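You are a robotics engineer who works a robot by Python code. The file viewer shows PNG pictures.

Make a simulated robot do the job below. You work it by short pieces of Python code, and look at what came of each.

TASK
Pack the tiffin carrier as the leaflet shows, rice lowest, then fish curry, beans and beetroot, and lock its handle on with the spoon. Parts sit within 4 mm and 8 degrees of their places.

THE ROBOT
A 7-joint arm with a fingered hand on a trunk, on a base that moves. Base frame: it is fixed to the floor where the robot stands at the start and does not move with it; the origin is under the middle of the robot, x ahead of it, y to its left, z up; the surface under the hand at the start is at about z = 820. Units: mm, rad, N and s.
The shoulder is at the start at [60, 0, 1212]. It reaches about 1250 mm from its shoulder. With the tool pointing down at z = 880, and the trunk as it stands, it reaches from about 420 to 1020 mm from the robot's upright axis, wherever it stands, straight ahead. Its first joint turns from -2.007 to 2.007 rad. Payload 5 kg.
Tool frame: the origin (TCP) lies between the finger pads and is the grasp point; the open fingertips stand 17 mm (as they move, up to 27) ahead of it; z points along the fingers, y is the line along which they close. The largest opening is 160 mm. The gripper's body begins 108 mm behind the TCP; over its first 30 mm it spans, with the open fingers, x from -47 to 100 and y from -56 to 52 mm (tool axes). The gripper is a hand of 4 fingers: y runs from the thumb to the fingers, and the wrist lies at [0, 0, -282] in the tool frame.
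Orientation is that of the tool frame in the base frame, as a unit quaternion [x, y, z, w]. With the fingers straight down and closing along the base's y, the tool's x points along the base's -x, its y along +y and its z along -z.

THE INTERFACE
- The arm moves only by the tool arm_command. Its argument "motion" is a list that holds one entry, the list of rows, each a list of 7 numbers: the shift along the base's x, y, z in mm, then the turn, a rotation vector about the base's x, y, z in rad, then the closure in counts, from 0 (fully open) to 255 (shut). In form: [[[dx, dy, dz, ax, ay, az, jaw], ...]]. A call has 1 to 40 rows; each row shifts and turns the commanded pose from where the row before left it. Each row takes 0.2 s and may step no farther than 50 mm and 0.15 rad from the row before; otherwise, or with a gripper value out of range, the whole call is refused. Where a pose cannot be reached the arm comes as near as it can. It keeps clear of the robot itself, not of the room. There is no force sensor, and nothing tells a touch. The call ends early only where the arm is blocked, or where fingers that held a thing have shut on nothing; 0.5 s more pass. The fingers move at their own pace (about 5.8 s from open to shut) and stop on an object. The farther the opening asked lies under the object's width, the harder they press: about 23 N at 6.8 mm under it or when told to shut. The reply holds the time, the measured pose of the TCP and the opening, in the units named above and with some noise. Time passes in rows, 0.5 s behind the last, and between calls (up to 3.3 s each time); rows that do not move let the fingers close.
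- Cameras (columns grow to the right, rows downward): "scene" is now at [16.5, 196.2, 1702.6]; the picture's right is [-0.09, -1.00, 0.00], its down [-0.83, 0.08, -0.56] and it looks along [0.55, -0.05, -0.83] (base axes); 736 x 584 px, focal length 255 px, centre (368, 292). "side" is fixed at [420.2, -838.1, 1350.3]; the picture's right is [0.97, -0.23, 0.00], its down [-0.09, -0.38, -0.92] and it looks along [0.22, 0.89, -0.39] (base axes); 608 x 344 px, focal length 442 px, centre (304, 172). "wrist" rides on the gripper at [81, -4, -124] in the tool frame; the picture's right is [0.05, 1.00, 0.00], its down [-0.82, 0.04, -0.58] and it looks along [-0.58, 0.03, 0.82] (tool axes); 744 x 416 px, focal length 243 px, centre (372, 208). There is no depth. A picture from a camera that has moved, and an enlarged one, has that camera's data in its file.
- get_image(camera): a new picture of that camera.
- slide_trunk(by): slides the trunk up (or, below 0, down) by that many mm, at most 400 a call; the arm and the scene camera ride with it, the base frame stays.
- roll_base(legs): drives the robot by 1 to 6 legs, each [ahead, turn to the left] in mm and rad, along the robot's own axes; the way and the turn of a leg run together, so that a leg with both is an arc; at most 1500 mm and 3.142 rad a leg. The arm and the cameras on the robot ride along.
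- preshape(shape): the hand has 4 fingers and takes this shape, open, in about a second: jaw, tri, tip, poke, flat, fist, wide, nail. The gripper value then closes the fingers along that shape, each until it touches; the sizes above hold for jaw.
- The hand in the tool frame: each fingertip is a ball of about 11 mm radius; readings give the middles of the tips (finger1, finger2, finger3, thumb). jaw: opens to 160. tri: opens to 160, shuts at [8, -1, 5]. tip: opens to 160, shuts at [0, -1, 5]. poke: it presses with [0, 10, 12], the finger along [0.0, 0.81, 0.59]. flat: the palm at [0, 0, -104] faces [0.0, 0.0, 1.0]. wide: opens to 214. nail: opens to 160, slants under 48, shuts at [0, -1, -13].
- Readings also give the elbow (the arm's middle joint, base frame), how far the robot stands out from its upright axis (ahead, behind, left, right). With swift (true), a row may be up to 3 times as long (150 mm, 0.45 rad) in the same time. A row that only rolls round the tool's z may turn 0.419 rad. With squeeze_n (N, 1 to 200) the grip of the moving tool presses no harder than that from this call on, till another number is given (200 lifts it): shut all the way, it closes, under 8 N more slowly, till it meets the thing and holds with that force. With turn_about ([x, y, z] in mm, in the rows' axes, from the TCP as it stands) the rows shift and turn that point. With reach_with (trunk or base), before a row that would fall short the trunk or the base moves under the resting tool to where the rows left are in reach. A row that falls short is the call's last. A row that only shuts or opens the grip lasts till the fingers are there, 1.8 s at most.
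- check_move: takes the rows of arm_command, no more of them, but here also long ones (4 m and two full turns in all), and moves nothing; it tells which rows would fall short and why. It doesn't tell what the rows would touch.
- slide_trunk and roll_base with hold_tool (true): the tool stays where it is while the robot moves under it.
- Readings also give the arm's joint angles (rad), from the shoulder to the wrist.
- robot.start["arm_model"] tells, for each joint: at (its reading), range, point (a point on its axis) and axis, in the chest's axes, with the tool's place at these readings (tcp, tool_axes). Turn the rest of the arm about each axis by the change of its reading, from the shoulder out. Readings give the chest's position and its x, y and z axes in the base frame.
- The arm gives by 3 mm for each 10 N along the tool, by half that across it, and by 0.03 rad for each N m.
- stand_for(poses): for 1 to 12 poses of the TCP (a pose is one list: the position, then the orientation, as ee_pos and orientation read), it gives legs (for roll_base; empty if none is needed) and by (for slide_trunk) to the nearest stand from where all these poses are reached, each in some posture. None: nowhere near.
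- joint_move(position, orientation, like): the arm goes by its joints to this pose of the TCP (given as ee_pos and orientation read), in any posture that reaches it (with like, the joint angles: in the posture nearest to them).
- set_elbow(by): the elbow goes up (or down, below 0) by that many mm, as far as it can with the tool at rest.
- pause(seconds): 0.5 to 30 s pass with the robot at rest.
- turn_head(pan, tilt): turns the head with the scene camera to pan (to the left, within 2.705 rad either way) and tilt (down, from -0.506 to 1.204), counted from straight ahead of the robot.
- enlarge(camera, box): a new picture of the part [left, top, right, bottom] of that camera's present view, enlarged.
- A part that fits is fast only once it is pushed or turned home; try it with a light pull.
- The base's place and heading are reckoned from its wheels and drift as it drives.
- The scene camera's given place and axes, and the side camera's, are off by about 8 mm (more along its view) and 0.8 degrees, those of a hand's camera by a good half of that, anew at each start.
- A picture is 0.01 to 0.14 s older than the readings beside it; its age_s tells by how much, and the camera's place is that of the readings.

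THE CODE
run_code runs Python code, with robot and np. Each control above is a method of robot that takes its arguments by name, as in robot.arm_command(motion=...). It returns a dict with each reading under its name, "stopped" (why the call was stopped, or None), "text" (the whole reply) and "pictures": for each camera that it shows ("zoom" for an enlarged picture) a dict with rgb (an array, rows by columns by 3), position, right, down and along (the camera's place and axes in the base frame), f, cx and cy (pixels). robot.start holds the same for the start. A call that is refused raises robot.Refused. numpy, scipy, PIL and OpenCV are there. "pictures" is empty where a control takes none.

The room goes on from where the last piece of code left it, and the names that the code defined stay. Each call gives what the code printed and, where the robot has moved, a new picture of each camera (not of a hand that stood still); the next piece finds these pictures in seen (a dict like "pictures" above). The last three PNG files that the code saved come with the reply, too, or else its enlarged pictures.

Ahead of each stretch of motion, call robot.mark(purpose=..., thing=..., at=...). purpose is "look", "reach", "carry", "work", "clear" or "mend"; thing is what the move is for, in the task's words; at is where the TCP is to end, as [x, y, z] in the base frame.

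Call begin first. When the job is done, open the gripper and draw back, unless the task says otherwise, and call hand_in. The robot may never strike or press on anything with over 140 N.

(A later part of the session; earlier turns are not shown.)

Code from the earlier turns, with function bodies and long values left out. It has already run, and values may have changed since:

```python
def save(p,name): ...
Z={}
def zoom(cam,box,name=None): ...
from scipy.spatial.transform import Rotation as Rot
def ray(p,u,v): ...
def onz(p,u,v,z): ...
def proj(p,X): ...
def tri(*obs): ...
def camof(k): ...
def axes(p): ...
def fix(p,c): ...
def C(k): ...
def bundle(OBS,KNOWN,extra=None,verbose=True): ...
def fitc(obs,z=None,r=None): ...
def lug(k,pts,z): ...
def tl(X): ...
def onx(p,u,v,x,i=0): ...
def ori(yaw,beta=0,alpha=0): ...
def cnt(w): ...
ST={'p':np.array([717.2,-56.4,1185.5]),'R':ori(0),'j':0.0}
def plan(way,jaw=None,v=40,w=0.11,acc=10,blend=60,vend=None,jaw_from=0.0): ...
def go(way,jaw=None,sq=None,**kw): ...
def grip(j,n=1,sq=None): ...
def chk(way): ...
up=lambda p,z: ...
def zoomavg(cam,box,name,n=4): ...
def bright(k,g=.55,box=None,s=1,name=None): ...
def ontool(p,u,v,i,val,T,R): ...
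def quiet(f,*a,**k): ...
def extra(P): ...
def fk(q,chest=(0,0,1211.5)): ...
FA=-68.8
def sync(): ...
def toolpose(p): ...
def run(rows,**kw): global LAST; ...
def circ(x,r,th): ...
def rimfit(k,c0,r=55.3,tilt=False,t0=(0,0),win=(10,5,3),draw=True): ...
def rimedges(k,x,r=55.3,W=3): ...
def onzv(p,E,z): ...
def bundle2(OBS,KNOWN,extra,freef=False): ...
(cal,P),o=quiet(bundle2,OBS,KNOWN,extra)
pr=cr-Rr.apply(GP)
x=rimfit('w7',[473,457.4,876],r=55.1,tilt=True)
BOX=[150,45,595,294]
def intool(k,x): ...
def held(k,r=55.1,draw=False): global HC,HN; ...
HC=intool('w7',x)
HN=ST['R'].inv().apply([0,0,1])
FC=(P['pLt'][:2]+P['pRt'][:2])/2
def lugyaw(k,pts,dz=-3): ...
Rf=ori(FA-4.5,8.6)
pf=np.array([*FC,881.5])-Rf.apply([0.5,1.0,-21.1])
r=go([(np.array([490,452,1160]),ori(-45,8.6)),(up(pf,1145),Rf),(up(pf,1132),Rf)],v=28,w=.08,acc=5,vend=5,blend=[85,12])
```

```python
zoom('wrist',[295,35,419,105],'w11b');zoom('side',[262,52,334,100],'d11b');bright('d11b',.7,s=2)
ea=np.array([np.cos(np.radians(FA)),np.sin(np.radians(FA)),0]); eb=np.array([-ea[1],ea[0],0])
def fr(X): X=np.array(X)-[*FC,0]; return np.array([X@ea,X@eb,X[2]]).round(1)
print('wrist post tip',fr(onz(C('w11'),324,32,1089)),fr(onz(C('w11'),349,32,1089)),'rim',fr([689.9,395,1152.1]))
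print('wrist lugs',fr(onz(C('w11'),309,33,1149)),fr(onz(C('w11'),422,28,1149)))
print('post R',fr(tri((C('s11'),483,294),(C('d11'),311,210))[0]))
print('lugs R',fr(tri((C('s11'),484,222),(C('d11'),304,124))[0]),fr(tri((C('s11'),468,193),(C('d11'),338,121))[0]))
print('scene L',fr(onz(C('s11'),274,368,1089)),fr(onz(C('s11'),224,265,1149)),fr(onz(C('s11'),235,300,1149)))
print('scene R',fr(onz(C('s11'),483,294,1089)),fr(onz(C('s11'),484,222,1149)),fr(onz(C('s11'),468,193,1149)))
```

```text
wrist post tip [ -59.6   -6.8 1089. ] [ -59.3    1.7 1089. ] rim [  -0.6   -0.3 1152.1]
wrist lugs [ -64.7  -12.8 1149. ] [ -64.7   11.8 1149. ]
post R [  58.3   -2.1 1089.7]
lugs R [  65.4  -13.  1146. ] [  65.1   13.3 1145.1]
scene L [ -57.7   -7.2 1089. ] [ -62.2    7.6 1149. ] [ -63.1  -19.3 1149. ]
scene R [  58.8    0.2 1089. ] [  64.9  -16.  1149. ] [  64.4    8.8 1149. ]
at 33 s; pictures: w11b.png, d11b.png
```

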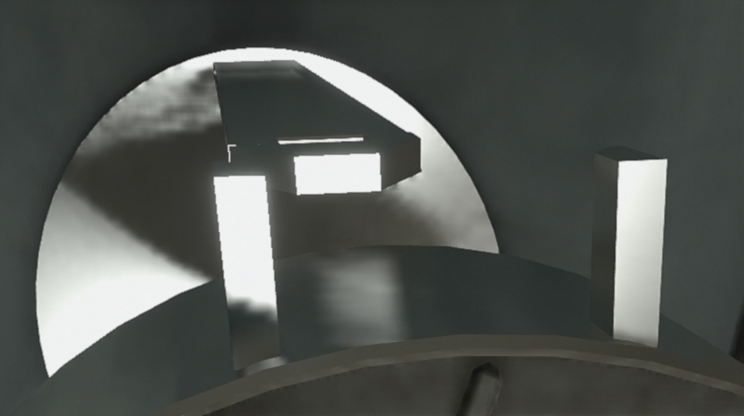

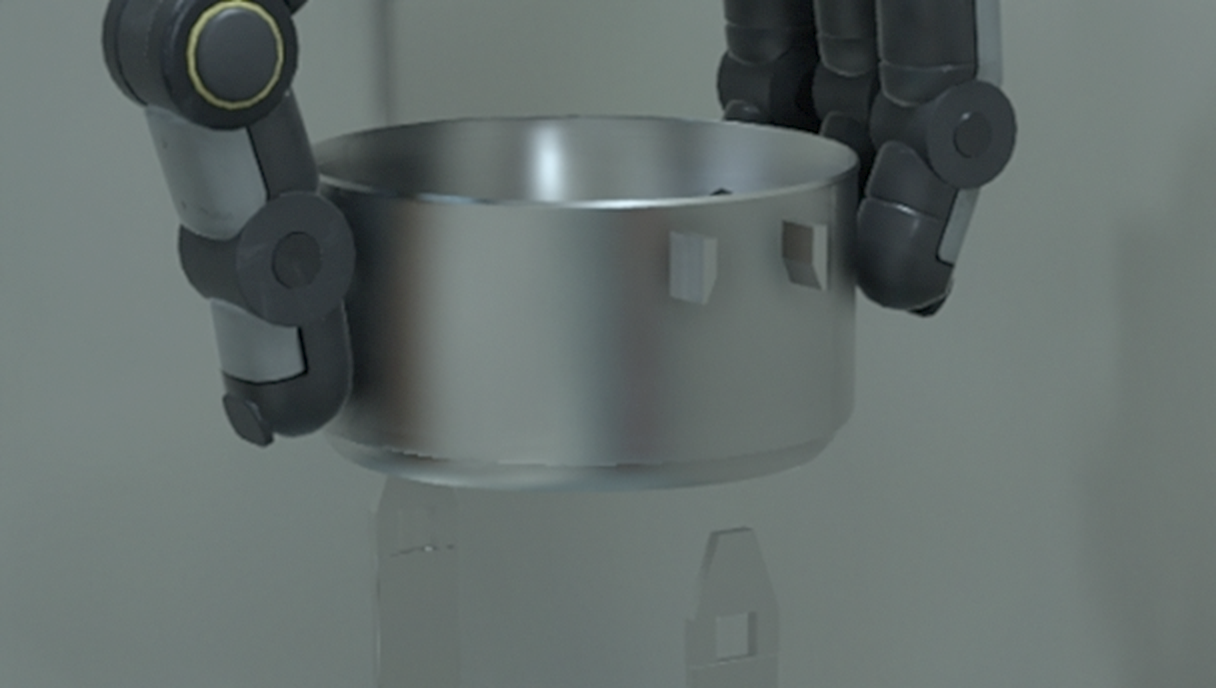

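```python
print([fr(onz(C('w11b'),u,v,1089)) for u,v in [(294,156),(380,153),(296,194),(381,190)]],[fr(onz(C('w11b'),u,v,825.7)) for u,v in [(214,63),(297,61)]])
pf=pf-2.0*eb-0.3*ea
r=go([(up(pf,1127),Rf),(up(pf,1066),Rf)],v=14,acc=4,vend=6,blend=3);held('w12')
zoom('side',[262,70,334,118],'d12');bright('d12',.7,s=1.5);zoom('scene',[255,195,345,285],'s12');bright('s12',.7)
```

```text
[array([ -61. ,   -6.6, 1089. ]), array([ -61. ,    1.6, 1089. ]), array([ -57.9,   -6.7, 1089. ]), array([ -57.9,    1.5, 1089. ])] [array([-60.7, -11.6, 825.7]), array([-60.6,   8.4, 825.7])]
8 rows; t 35.3 pos [ 691.1  393.1 1065.7] [691.0, 393.2, 1065.1] err [ 0.4 -1.1 -0.3] [ 0.01 -0.1   0.1 ] w 95.0 tips [[30.5, 54.3, 7.8], [-0.2, 61.9, 5.4], [-29.5, 54.4, 5.7], [-0.5, -67.4, 3.6]] q [-0.634, 0.6, -0.082, 1.655, 0.01, 0.742, 0.267]
w12 rim [ 688.62  393.12 1086.63] tilt deg [-0.25 -0.5 ] mad 0.43 179
   in tool [  0.69   0.82 -21.05] [0.36 8.26]
at 35 s; pictures: scene, wrist, side, w12.png, d12.png, s12.png
```

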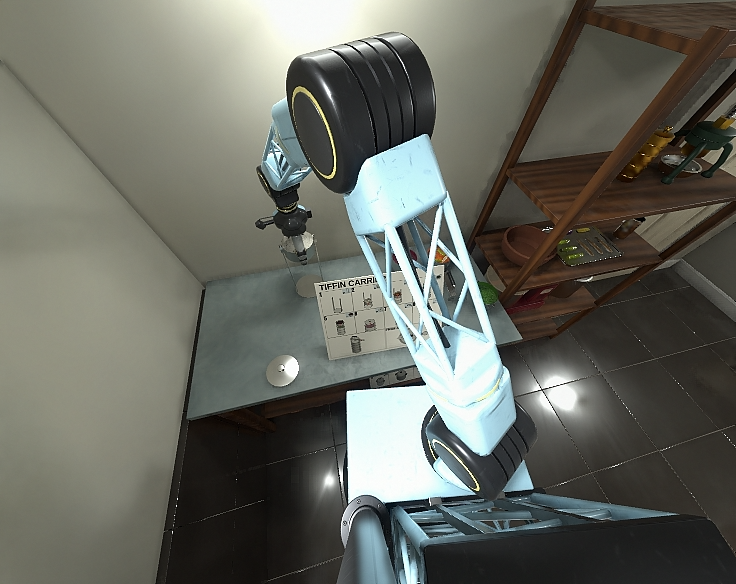

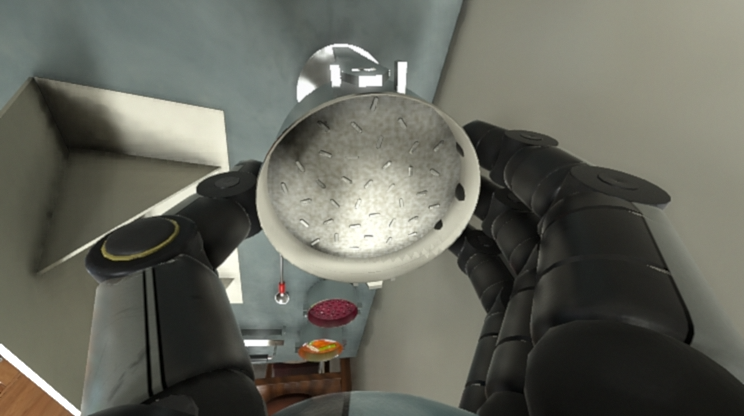

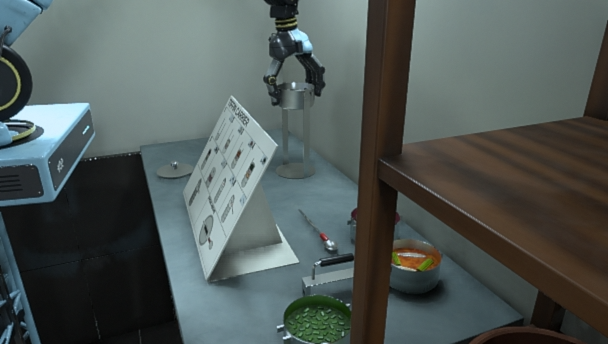

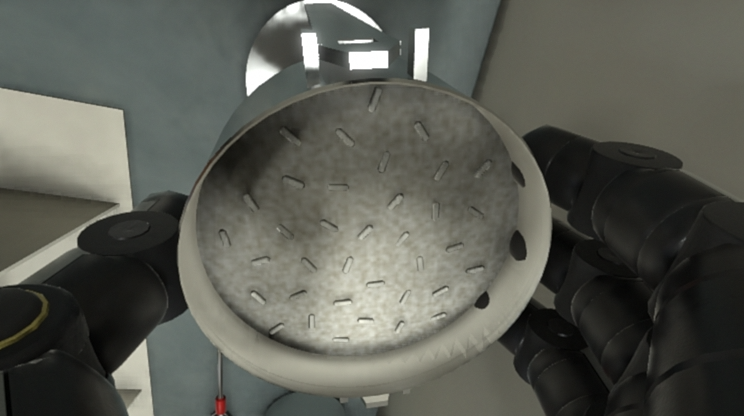

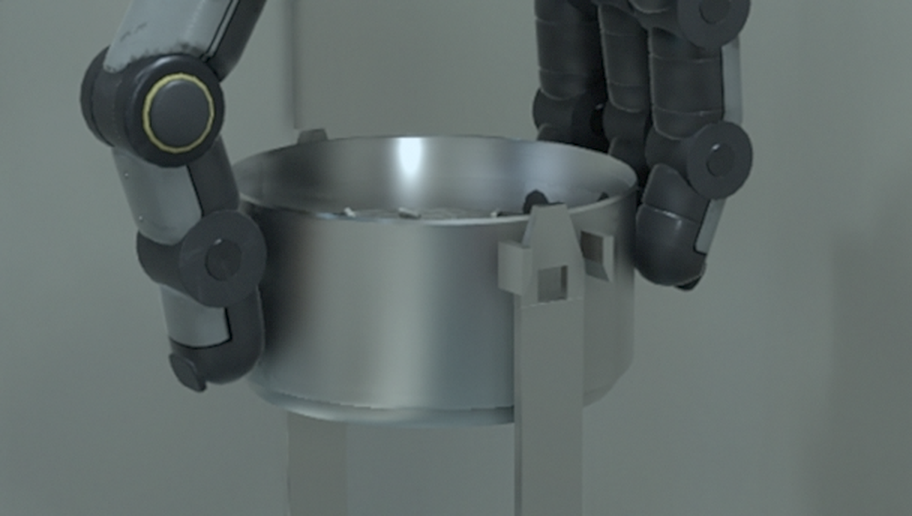

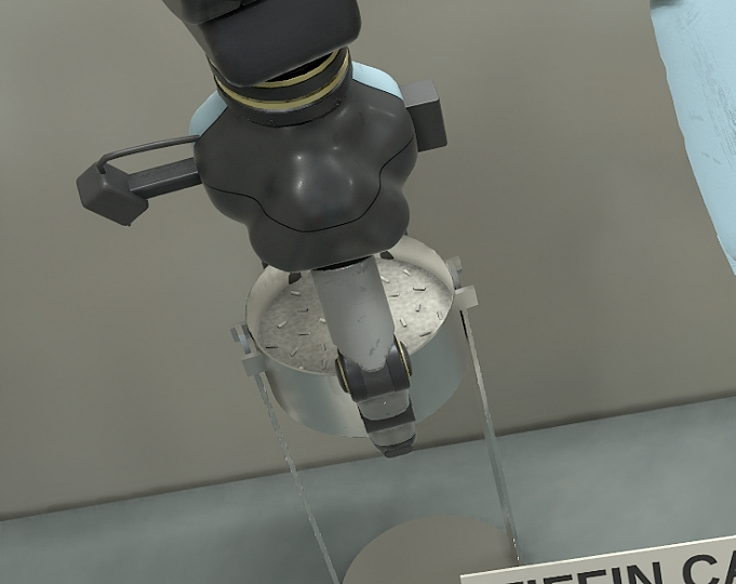

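```python
rimc=pf+Rf.apply(HC); Rf=ori(FA-4.5,10.1); pf=rimc-Rf.apply(HC)
r=go([(up(pf,972),Rf)],v=22,acc=6,vend=7);held('w13')
zoom('side',[255,55,345,145],'d13');bright('d13',.7,s=2);zoom('scene',[255,205,345,295],'s13');bright('s13',.7)
```

```text
8 rows; t 37.3 pos [690.  392.8 971.4] [690.4, 394.2, 970.7] err [-1.1 -1.7 -0.6] [ 0.07  0.   -0.13] w 94.9 tips [[30.5, 54.3, 7.8], [0.0, 60.6, 6.1], [-29.5, 54.4, 5.7], [-0.5, -67.4, 3.6]] q [-0.637, 0.707, -0.082, 1.712, 0.007, 0.552, 0.283]
w13 rim [687.32 392.12 992.4 ] tilt deg [ 0.41 -1.19] mad 0.37 119
   in tool [  0.16   0.95 -21.18] [0.01 8.82]
at 37 s; pictures: scene, wrist, side, w13.png, d13.png, s13.png
```

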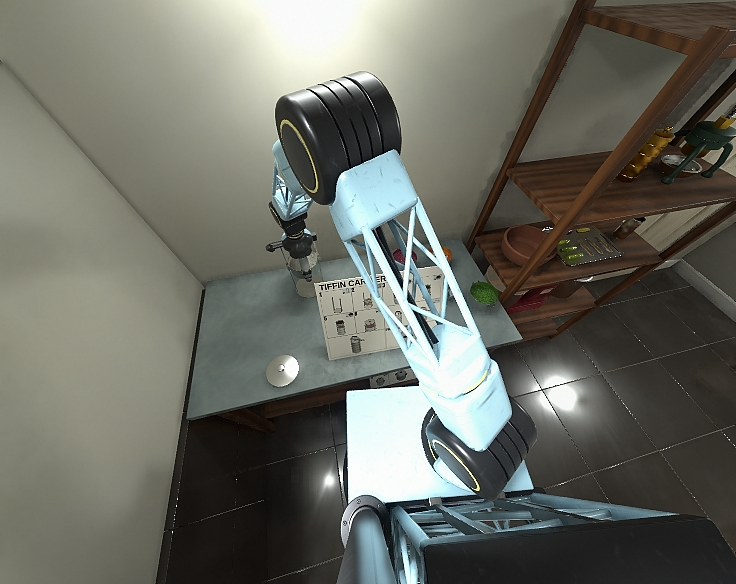

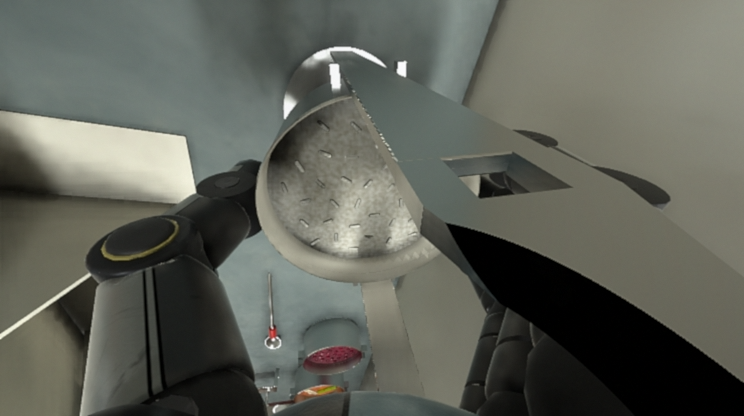

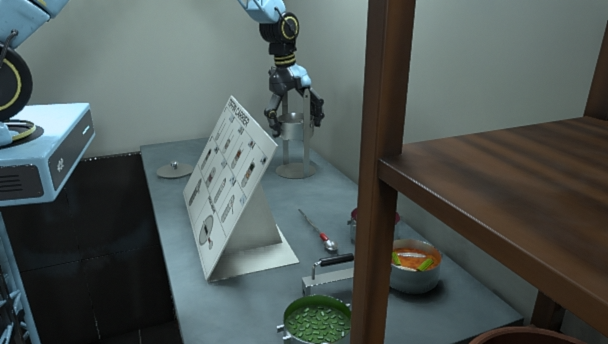

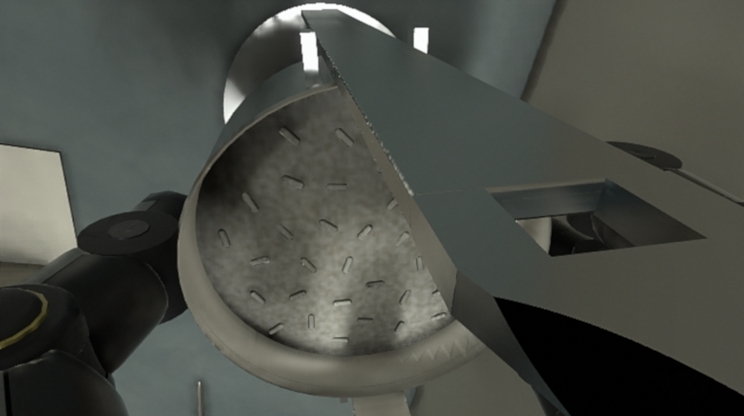

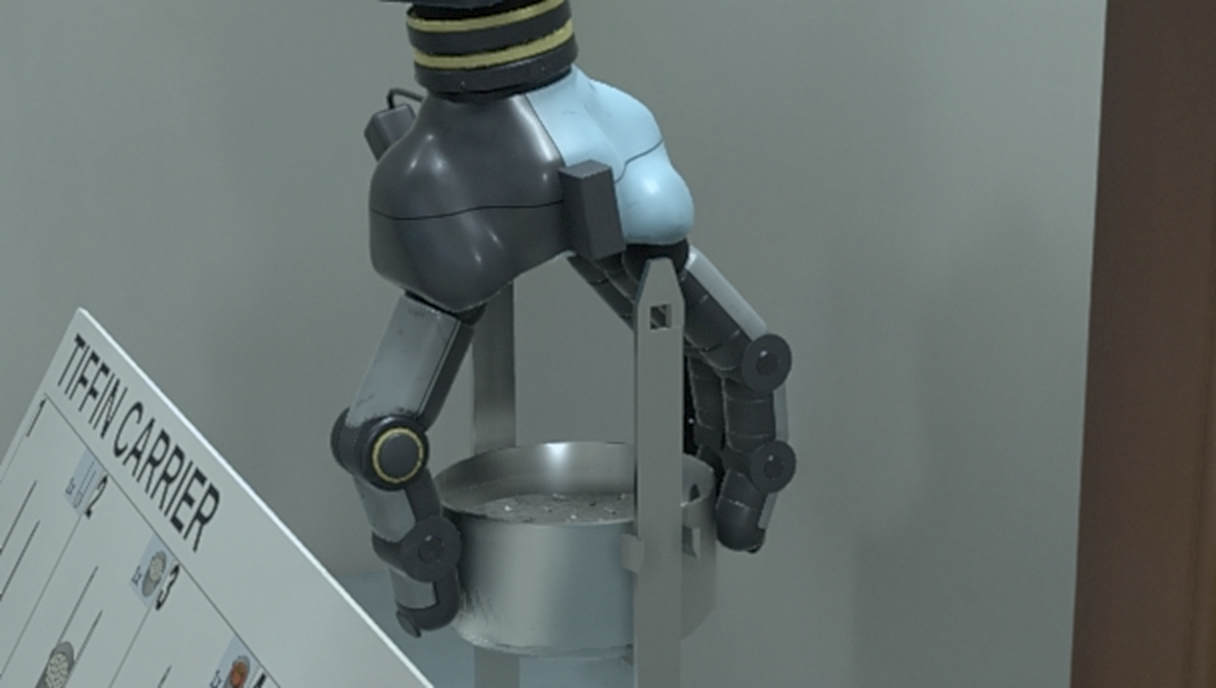

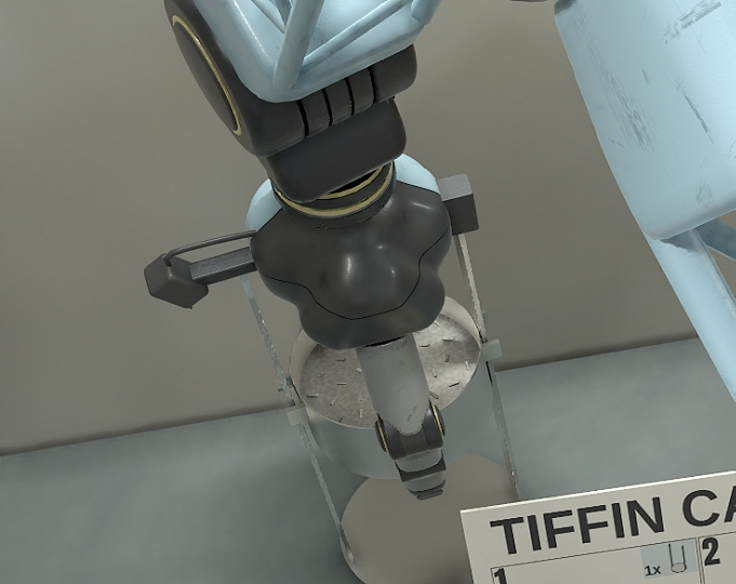

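```python
r=go([(up(pf,861),Rf)],v=14,acc=4,vend=3);held('w14')
zoom('side',[245,70,365,190],'d14');bright('d14',.7,s=2);zoom('scene',[255,215,345,305],'s14');bright('s14',.7)
```

```text
12 rows; t 40.0 pos [690.9 393.4 861.2] [691.7, 393.7, 859.6] err [-0.3 -1.   0.2] [ 0.   -0.07 -0.04] w 94.9 tips [[30.5, 54.3, 7.8], [0.0, 60.6, 6.1], [-29.7, 54.1, 6.3], [-0.5, -67.4, 3.6]] q [-0.628, 0.871, -0.073, 1.702, 0.012, 0.4, 0.284]
w14 rim [687.77 393.8  882.24] tilt deg [-0.52 -1.39] mad 0.3 111
   in tool [  1.25   0.88 -21.2 ] [0.87 8.95]
at 40 s; pictures: scene, wrist, side, w14.png, d14.png, s14.png
```

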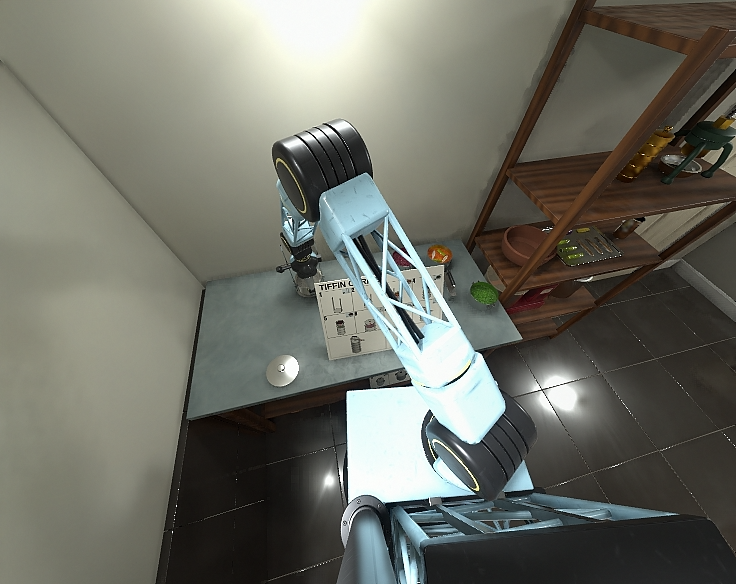

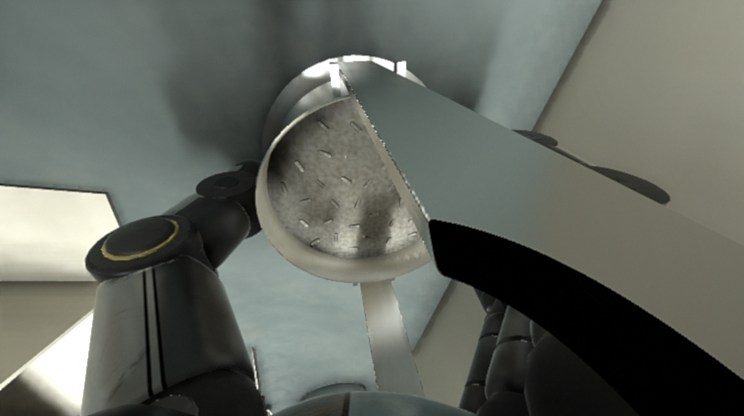

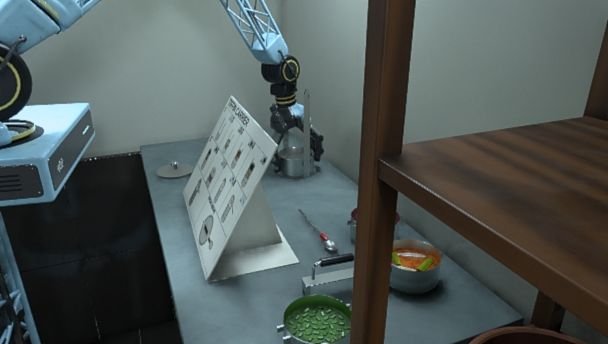

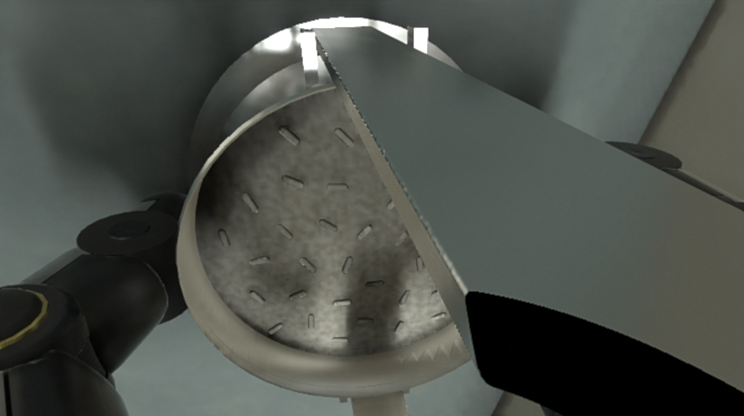

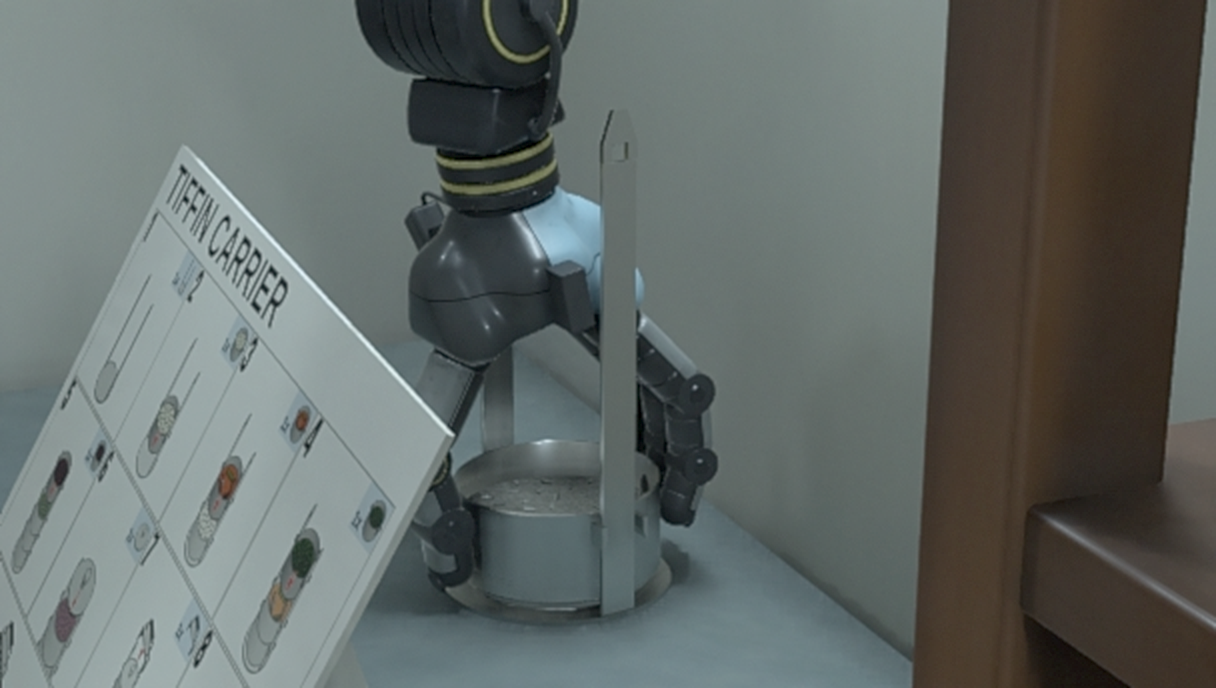

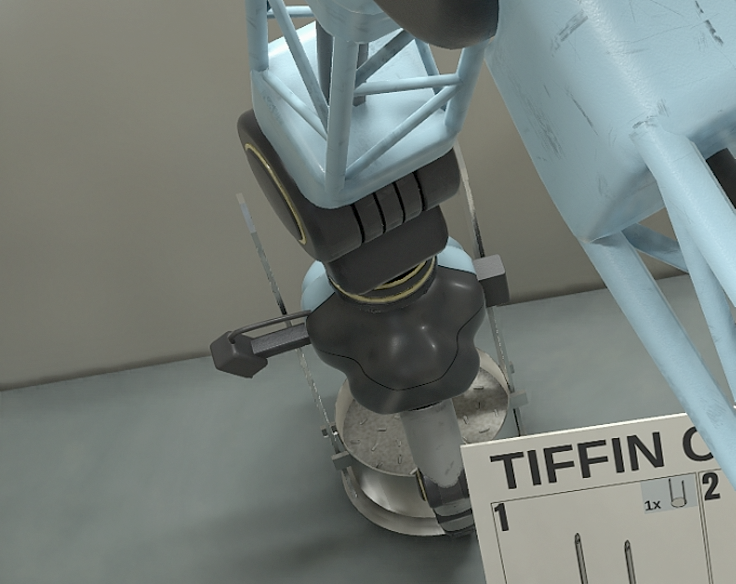

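```python
r=run([[0,0,-1.5,0,0,0,ST['j']]])
robot.mark(purpose='clear',thing='rice tin',at=up(pf,1135).round().tolist())
j=cnt(132);ST['j']=j
r=run([[0,0,0,0,0,0,j]]+plan([(up(pf,1135),Rf)],v=30,acc=5,vend=12))
zoom('wrist',[260,30,460,160],'w15');x=rimfit('w15',[*FC,882],r=55.1,tilt=False);print(fr(x[:3]))
zoom('side',[245,70,365,190],'d15');bright('d15',.7,s=2)
```

```text
1 rows; t 40.3 pos [691.1 393.5 860.7] [692.0, 393.9, 859.1] err [-0.1 -0.9  1.2] [-0.02 -0.05 -0.07] w 94.9 tips [[30.5, 54.3, 7.8], [0.0, 60.6, 6.1], [-29.7, 54.1, 6.3], [-0.5, -67.4, 3.6]] q [-0.628, 0.873, -0.073, 1.698, 0.012, 0.401, 0.286]
15 rows; t 45.2 pos [ 691.1  396.1 1135.8] [691.3, 396.9, 1133.2] err [-0.   1.6  0.8] [-0.01 -0.03 -0.11] w 132.3 tips [[30.0, 75.8, 5.9], [0.1, 76.9, 5.4], [-29.7, 75.6, 7.1], [0.1, -79.1, 3.7]] q [-0.656, 0.522, -0.105, 1.623, 0.005, 0.826, 0.276]
w15 rim [689.72 393.84 881.62] tilt deg [0. 0.] mad 0.33 169
[  0.4  -0.9 881.6]
at 45 s; pictures: scene, wrist, side, w15.png, fit.png, d15.png
```

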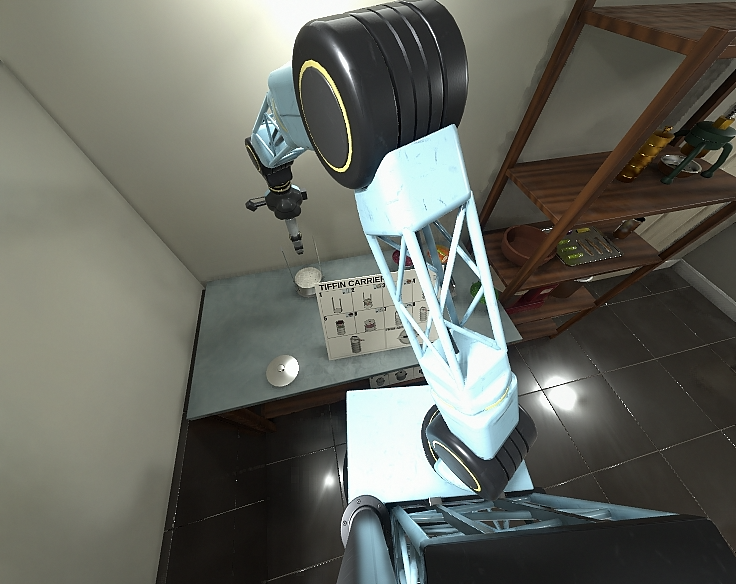

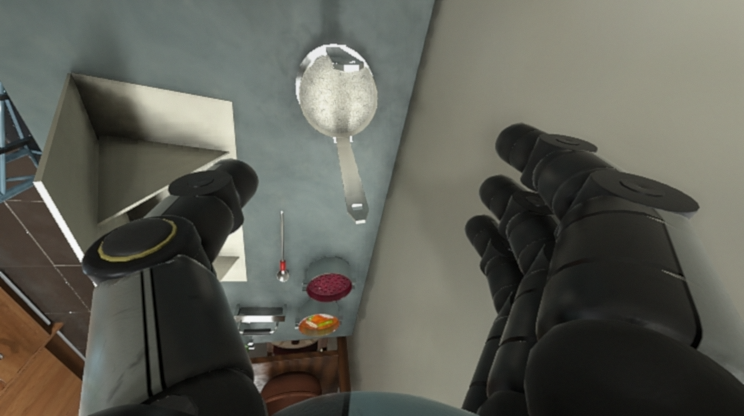

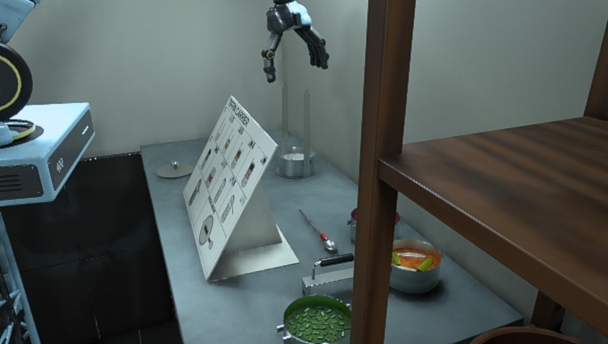

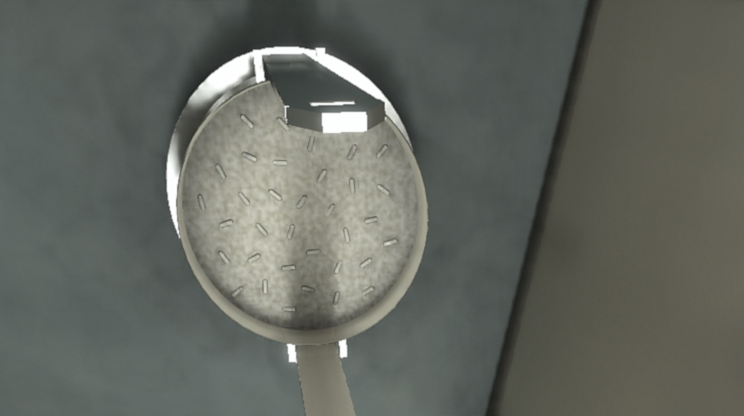

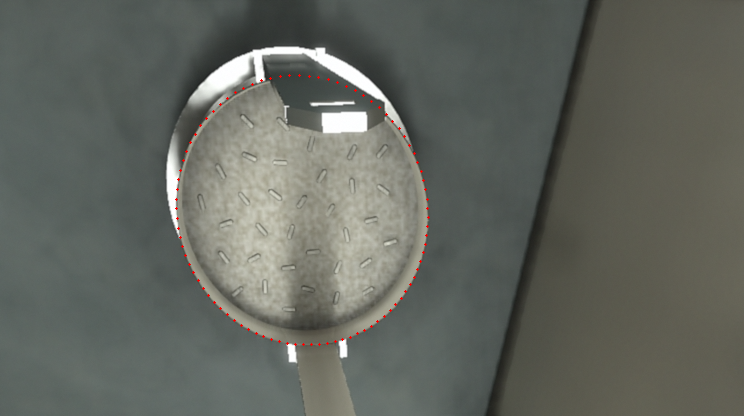

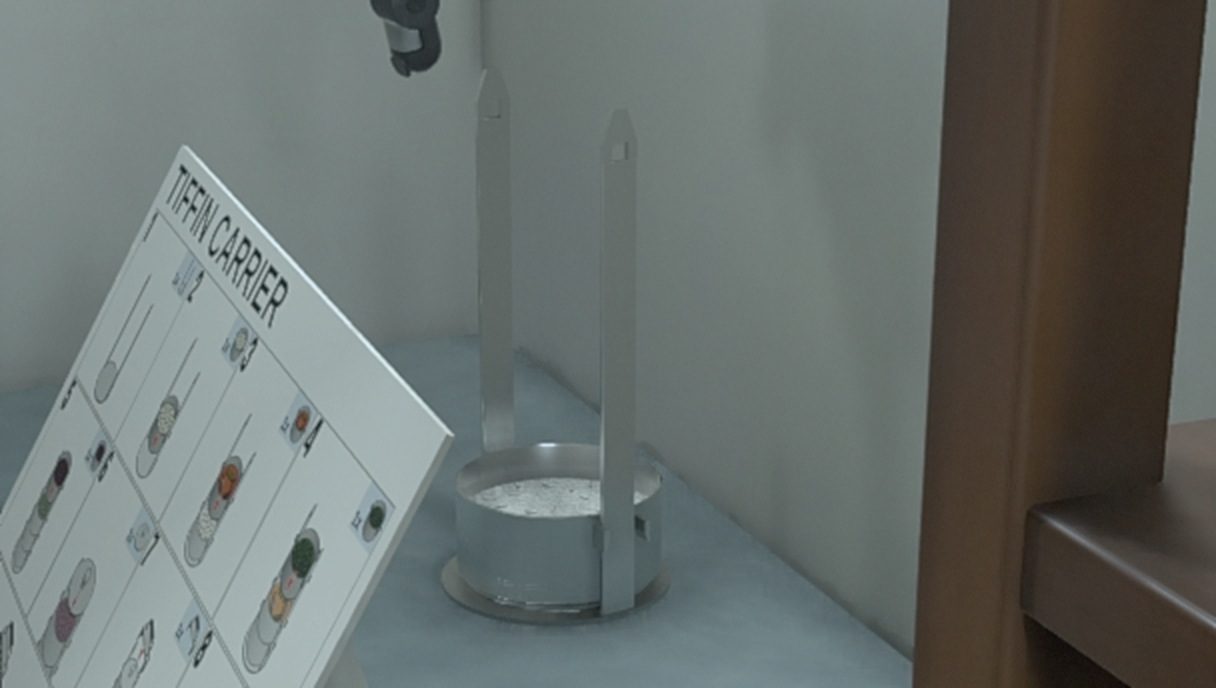

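```python
zoom('wrist',[296,165,420,235],'w15p');zoom('wrist',[210,275,334,345],'w15h');bright('w15p',.7);bright('w15h',.7)
print([fr(onz(C('w15'),u,v,1089)) for u,v in [(322,113),(366,112),(323,133),(367,131)]])
Rt=ori(9.1-3.5,10.3); ct=np.array([791.0,-183.8,851.5]); pt=ct-Rt.apply([0,-2,5.3])
robot.mark(purpose='reach',thing='fish curry tin',at=pt.round().tolist())
r=go([(np.array([722,200,1135]),ori(-50,10.2)),(np.array([785,-150,1060]),ori(0,10.3)),(up(pt,990),Rt),(up(pt,925),Rt)],v=46,acc=12,vend=9,blend=[80,60,30])
zoom('wrist',BOX,'w16');x=rimfit('w16',[791,-183.8,876],r=55.1)
```

```text
[array([ -60.1,   -5.6, 1089. ]), array([ -59.9,    2.5, 1089. ]), array([ -56.9,   -5.7, 1089. ]), array([ -56.8,    2.5, 1089. ])]
20 rows; t 50.3 pos [ 791.  -183.3  925.2] [790.1, -183.6, 924.6] err [ 0.1 -0.5  0.2] [-0.17 -0.01 -0.18] w 132.3 tips [[30.0, 75.8, 5.9], [0.1, 76.9, 5.4], [-29.7, 75.6, 7.1], [0.1, -79.1, 3.7]] q [0.45, 0.897, 0.225, 1.468, -0.016, 0.86, -1.958]
w16 rim [ 792.2  -185.11  876.82] tilt deg [0. 0.] mad 0.47 180
at 50 s; pictures: scene, wrist, side, w15h.png, w16.png, fit.png
```

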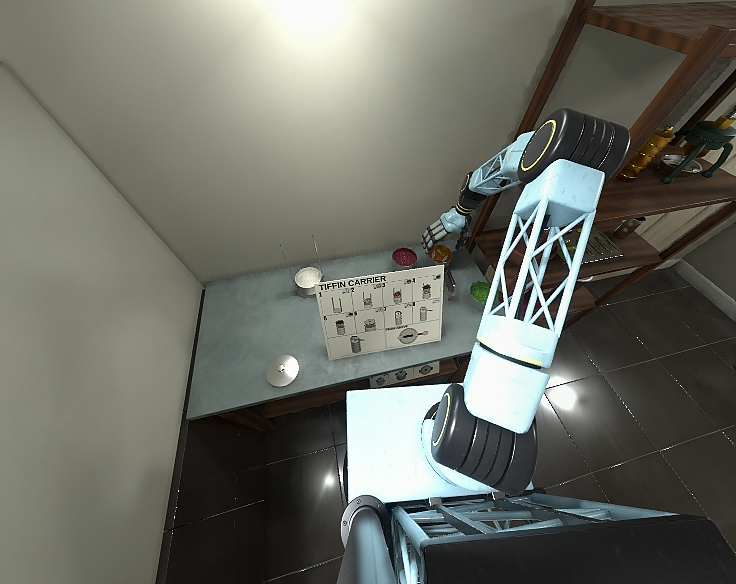

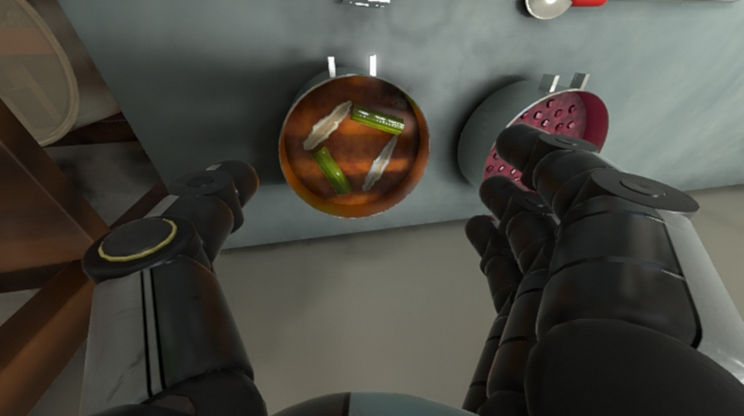

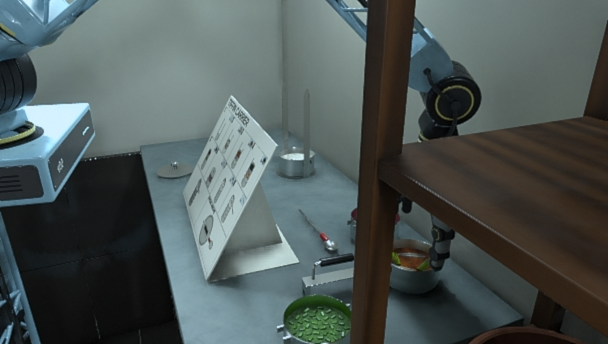

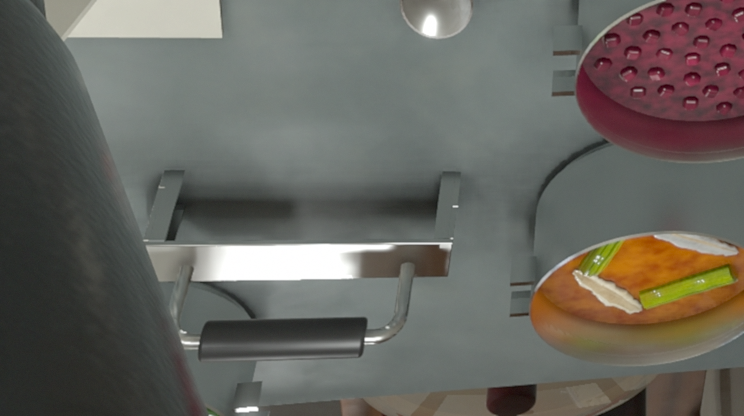

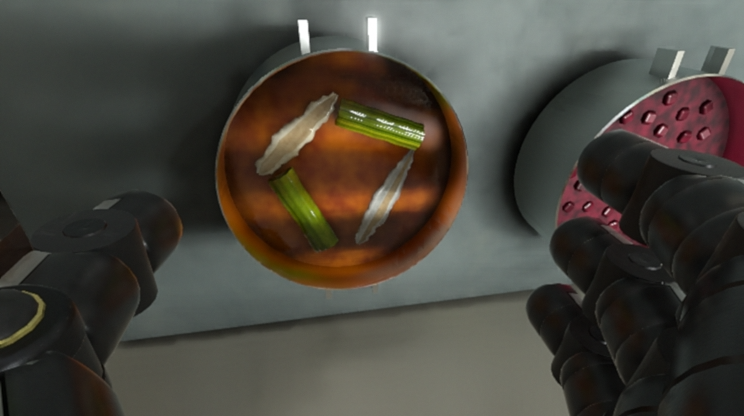

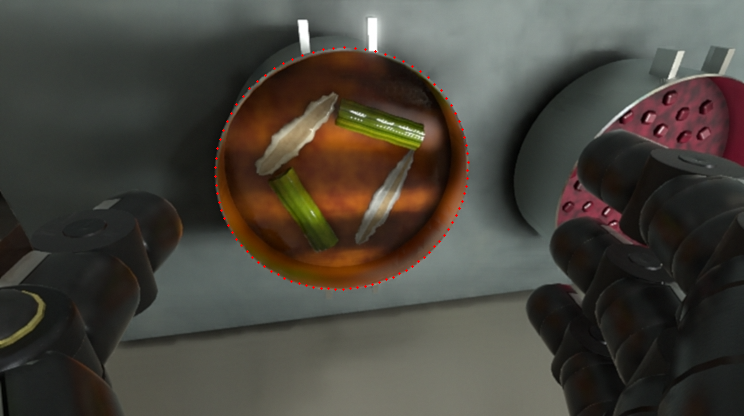

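```python
pt=pt+[1.0,-0.8,0]
robot.mark(purpose='reach',thing='fish curry tin',at=pt.round().tolist())
r=run(plan([(pt,Rt)],v=25,acc=8,vend=6)+[[0,0,0,0,0,0,cnt(92)]])
robot.mark(purpose='carry',thing='fish curry tin',at=[691,394,912])
r=go([(pt+[0,0,14],Rt)],v=7,acc=4,vend=8)
HC=np.array([0.5,1,-20.5]);HN=Rt.inv().apply([0,0,1]);x=held('w17',draw=True)
```

```text
8 rows; t 53.7 pos [ 791.1 -183.9  856.3] [791.4, -181.9, 855.8] err [-0.8 -0.4 -0.8] [-0.4   0.02 -0.19] w 94.6 tips [[30.0, 53.3, 5.5], [-1.1, 60.3, 6.6], [-29.9, 54.1, 6.9], [0.4, -66.7, 4.0]] q [0.435, 0.99, 0.201, 1.454, -0.01, 0.78, -1.974]
4 rows; t 54.9 pos [ 791.6 -184.1  870.7] [790.7, -183.6, 869.4] err [-0.3 -0.5 -0.4] [-0.17  0.06 -0.13] w 95.4 tips [[30.1, 53.4, 6.3], [-1.1, 60.3, 6.6], [-30.6, 55.0, 5.8], [0.2, -67.5, 5.0]] q [0.44, 0.97, 0.206, 1.457, -0.009, 0.798, -1.976]
w17 rim [ 792.64 -187.    890.41] tilt deg [ 0.99 -0.71] mad 0.3 180
   in tool [ -0.72   0.49 -19.96] [0.87 9.18]
at 55 s; pictures: scene, wrist, side, w17.png, fit.png
```

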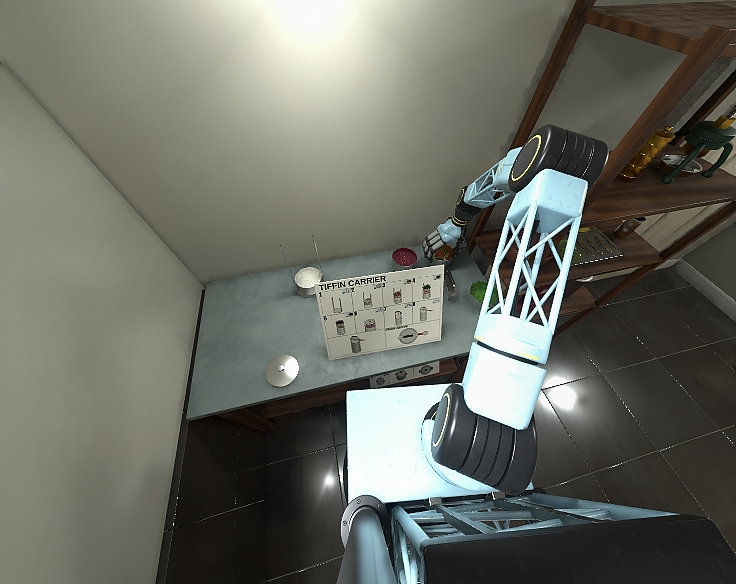

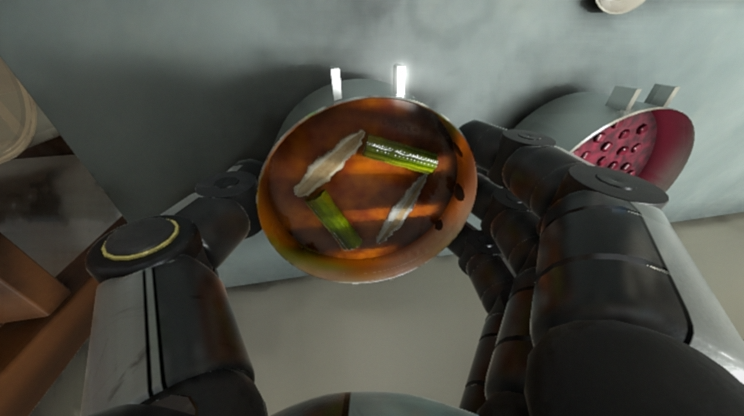

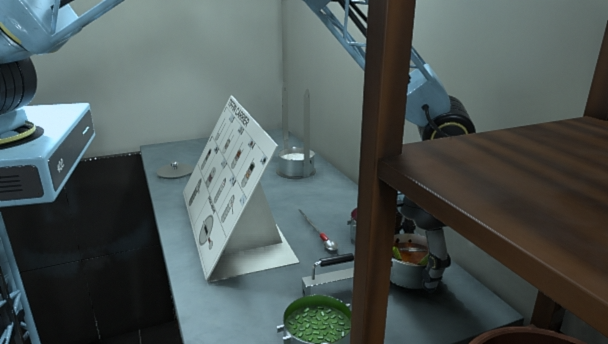

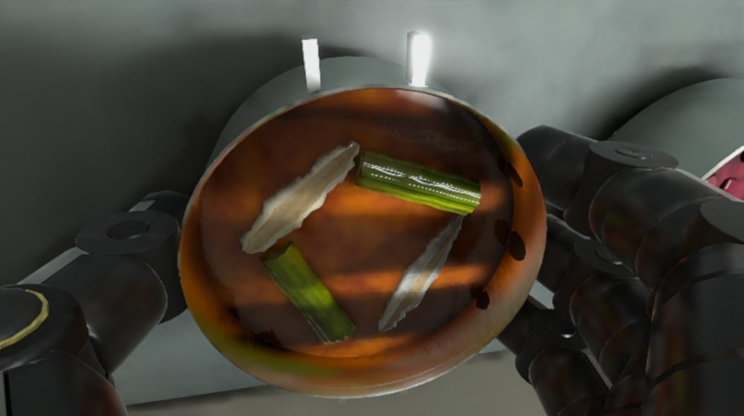

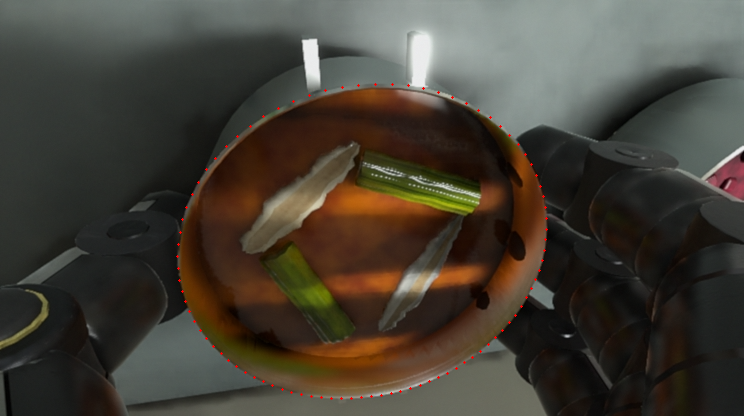

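```python
lugyaw('w17',[(310,39),(421,33)])
F0=np.array([*FC,0])-1.8*eb-0.2*ea
Rf=ori(FA-4.0,9.6); pf=F0-Rf.apply(HC); dz=Rf.apply(HC)[2]
r=go([(up(pt,1010),ori(0,9.6)),(np.array([722,200,1150]),ori(-55,9.6)),(up(pf,1150),Rf),(up(pf,1153-dz),Rf)],v=32,w=.08,acc=5,vend=4,blend=[70,60,15]);x=held('w18')
zoom('wrist',[295,35,419,105],'w18b');zoom('side',[262,52,334,100],'d18');bright('d18',.7,s=2);print(fr(x[:3]))
```

```text
near lug r 64.5 ang -4.04 gap 24.9
31 rows; t 61.5 pos [ 690.5  395.1 1132.7] [690.1, 396.1, 1132.3] err [-0.7 -0.6 -0.5] [0.04 0.08 0.29] w 95.4 tips [[30.1, 53.4, 6.3], [-1.1, 60.3, 6.6], [-30.6, 55.0, 5.8], [0.2, -67.5, 5.0]] q [-0.642, 0.525, -0.093, 1.618, 0.007, 0.838, 0.258]
w18 rim [ 688.5   393.08 1152.62] tilt deg [0.25 0.06] mad 0.29 180
   in tool [ -1.3    0.82 -20.03] [-0.19  9.48]
[   0.7   -2.3 1152.6]
at 61 s; pictures: scene, wrist, side, w18.png, w18b.png, d18.png
```

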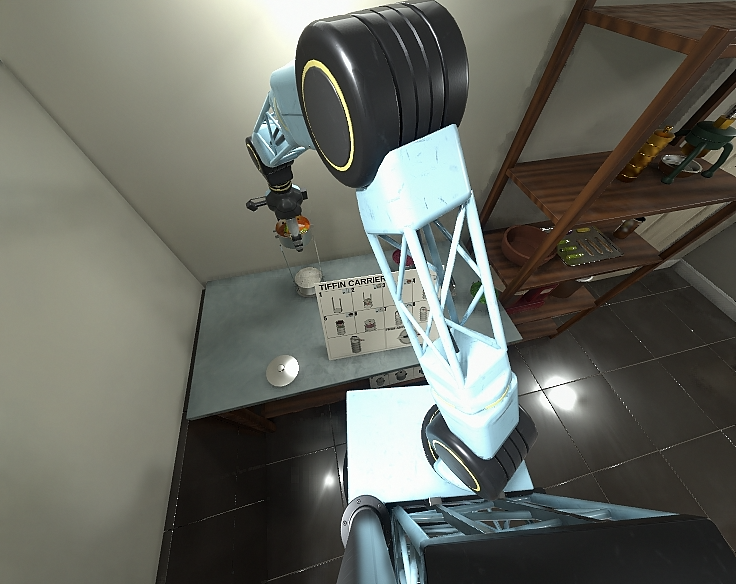

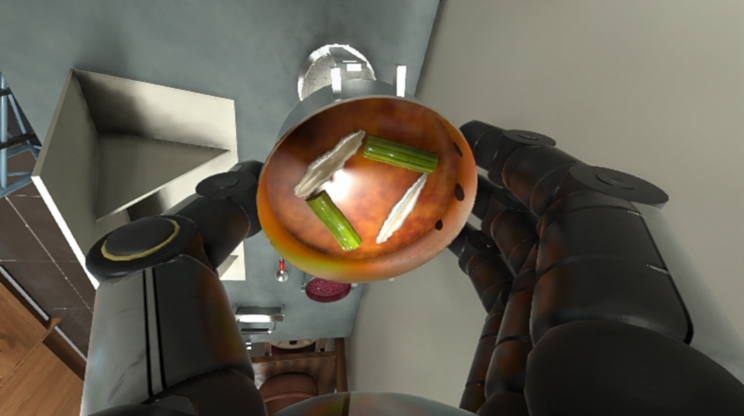

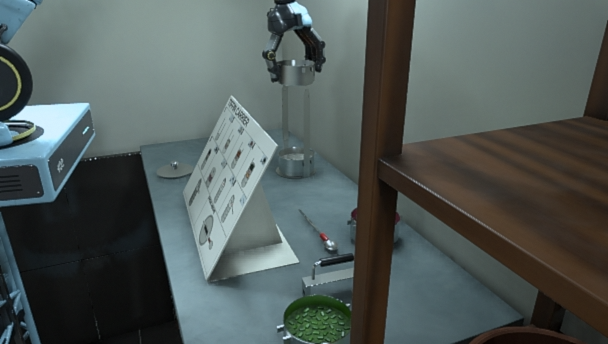

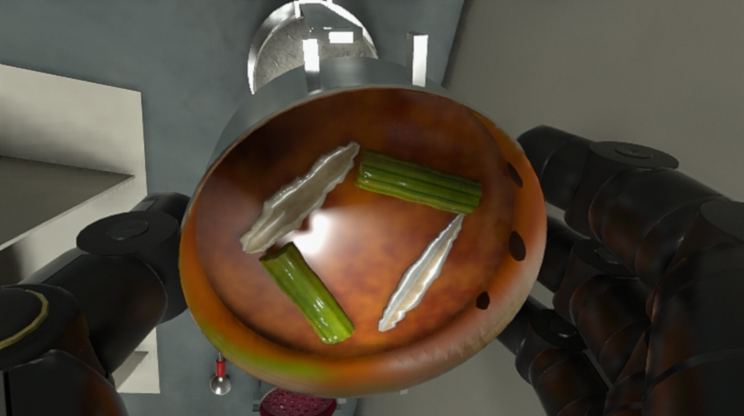

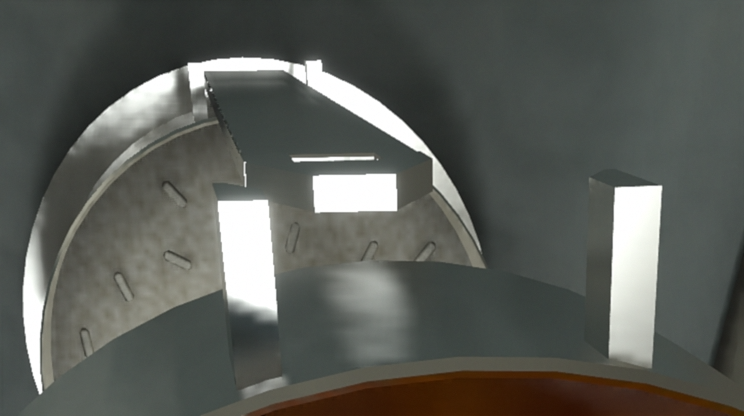

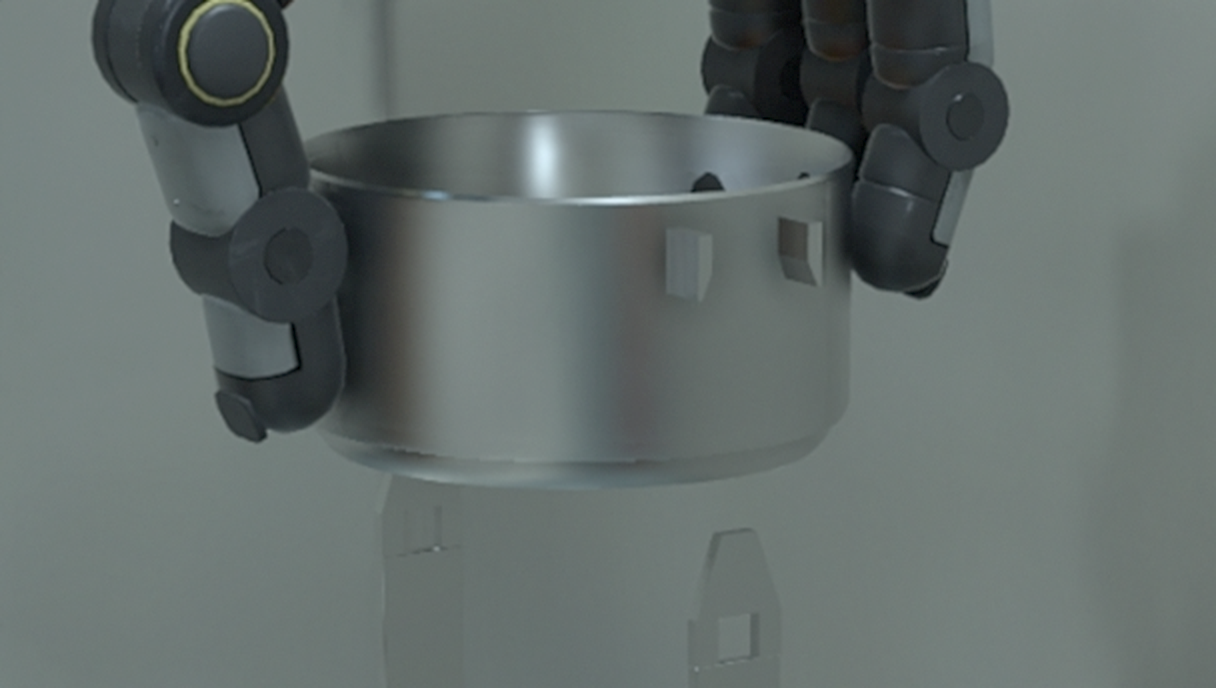

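```python
def offs(k,tip,lugs,x):
    t=np.mean([fr(onz(C(k),u,v,1089)) for u,v in tip],0); l=np.mean([fr(onz(C(k),u,v,x[2]-4.5)) for u,v in lugs],0); c=fr(x[:3])
    print('tip',t,'lugs',l,'rim',c); return t[0]+58.5-c[0], t[1]-l[1], t[0]-l[0]
print('rice was',offs('w11b',[(294,156),(380,153),(296,194),(381,190)],[(240,176),(642,160)],np.array([689.9,395,1152.1])))
da,db,_=o=offs('w18b',[(313,176),(396,174),(315,212),(397,210)],[(243,200),(637,185)],x);print(o)
```

```text
tip [ -59.45   -2.55 1089.  ] lugs [ -64.6    -0.25 1147.6 ] rim [  -0.6   -0.3 1152.1]
rice was (np.float64(-0.35000000000000286), np.float64(-2.3), np.float64(5.1499999999999915))
tip [ -58.425   -2.45  1089.   ] lugs [ -63.95   -2.9  1148.1 ] rim [   0.7   -2.3 1152.6]
(np.float64(-0.6250000000000042), np.float64(0.4500000000000002), np.float64(5.524999999999999))
at 61 s; pictures: none, as the robot has not moved
```

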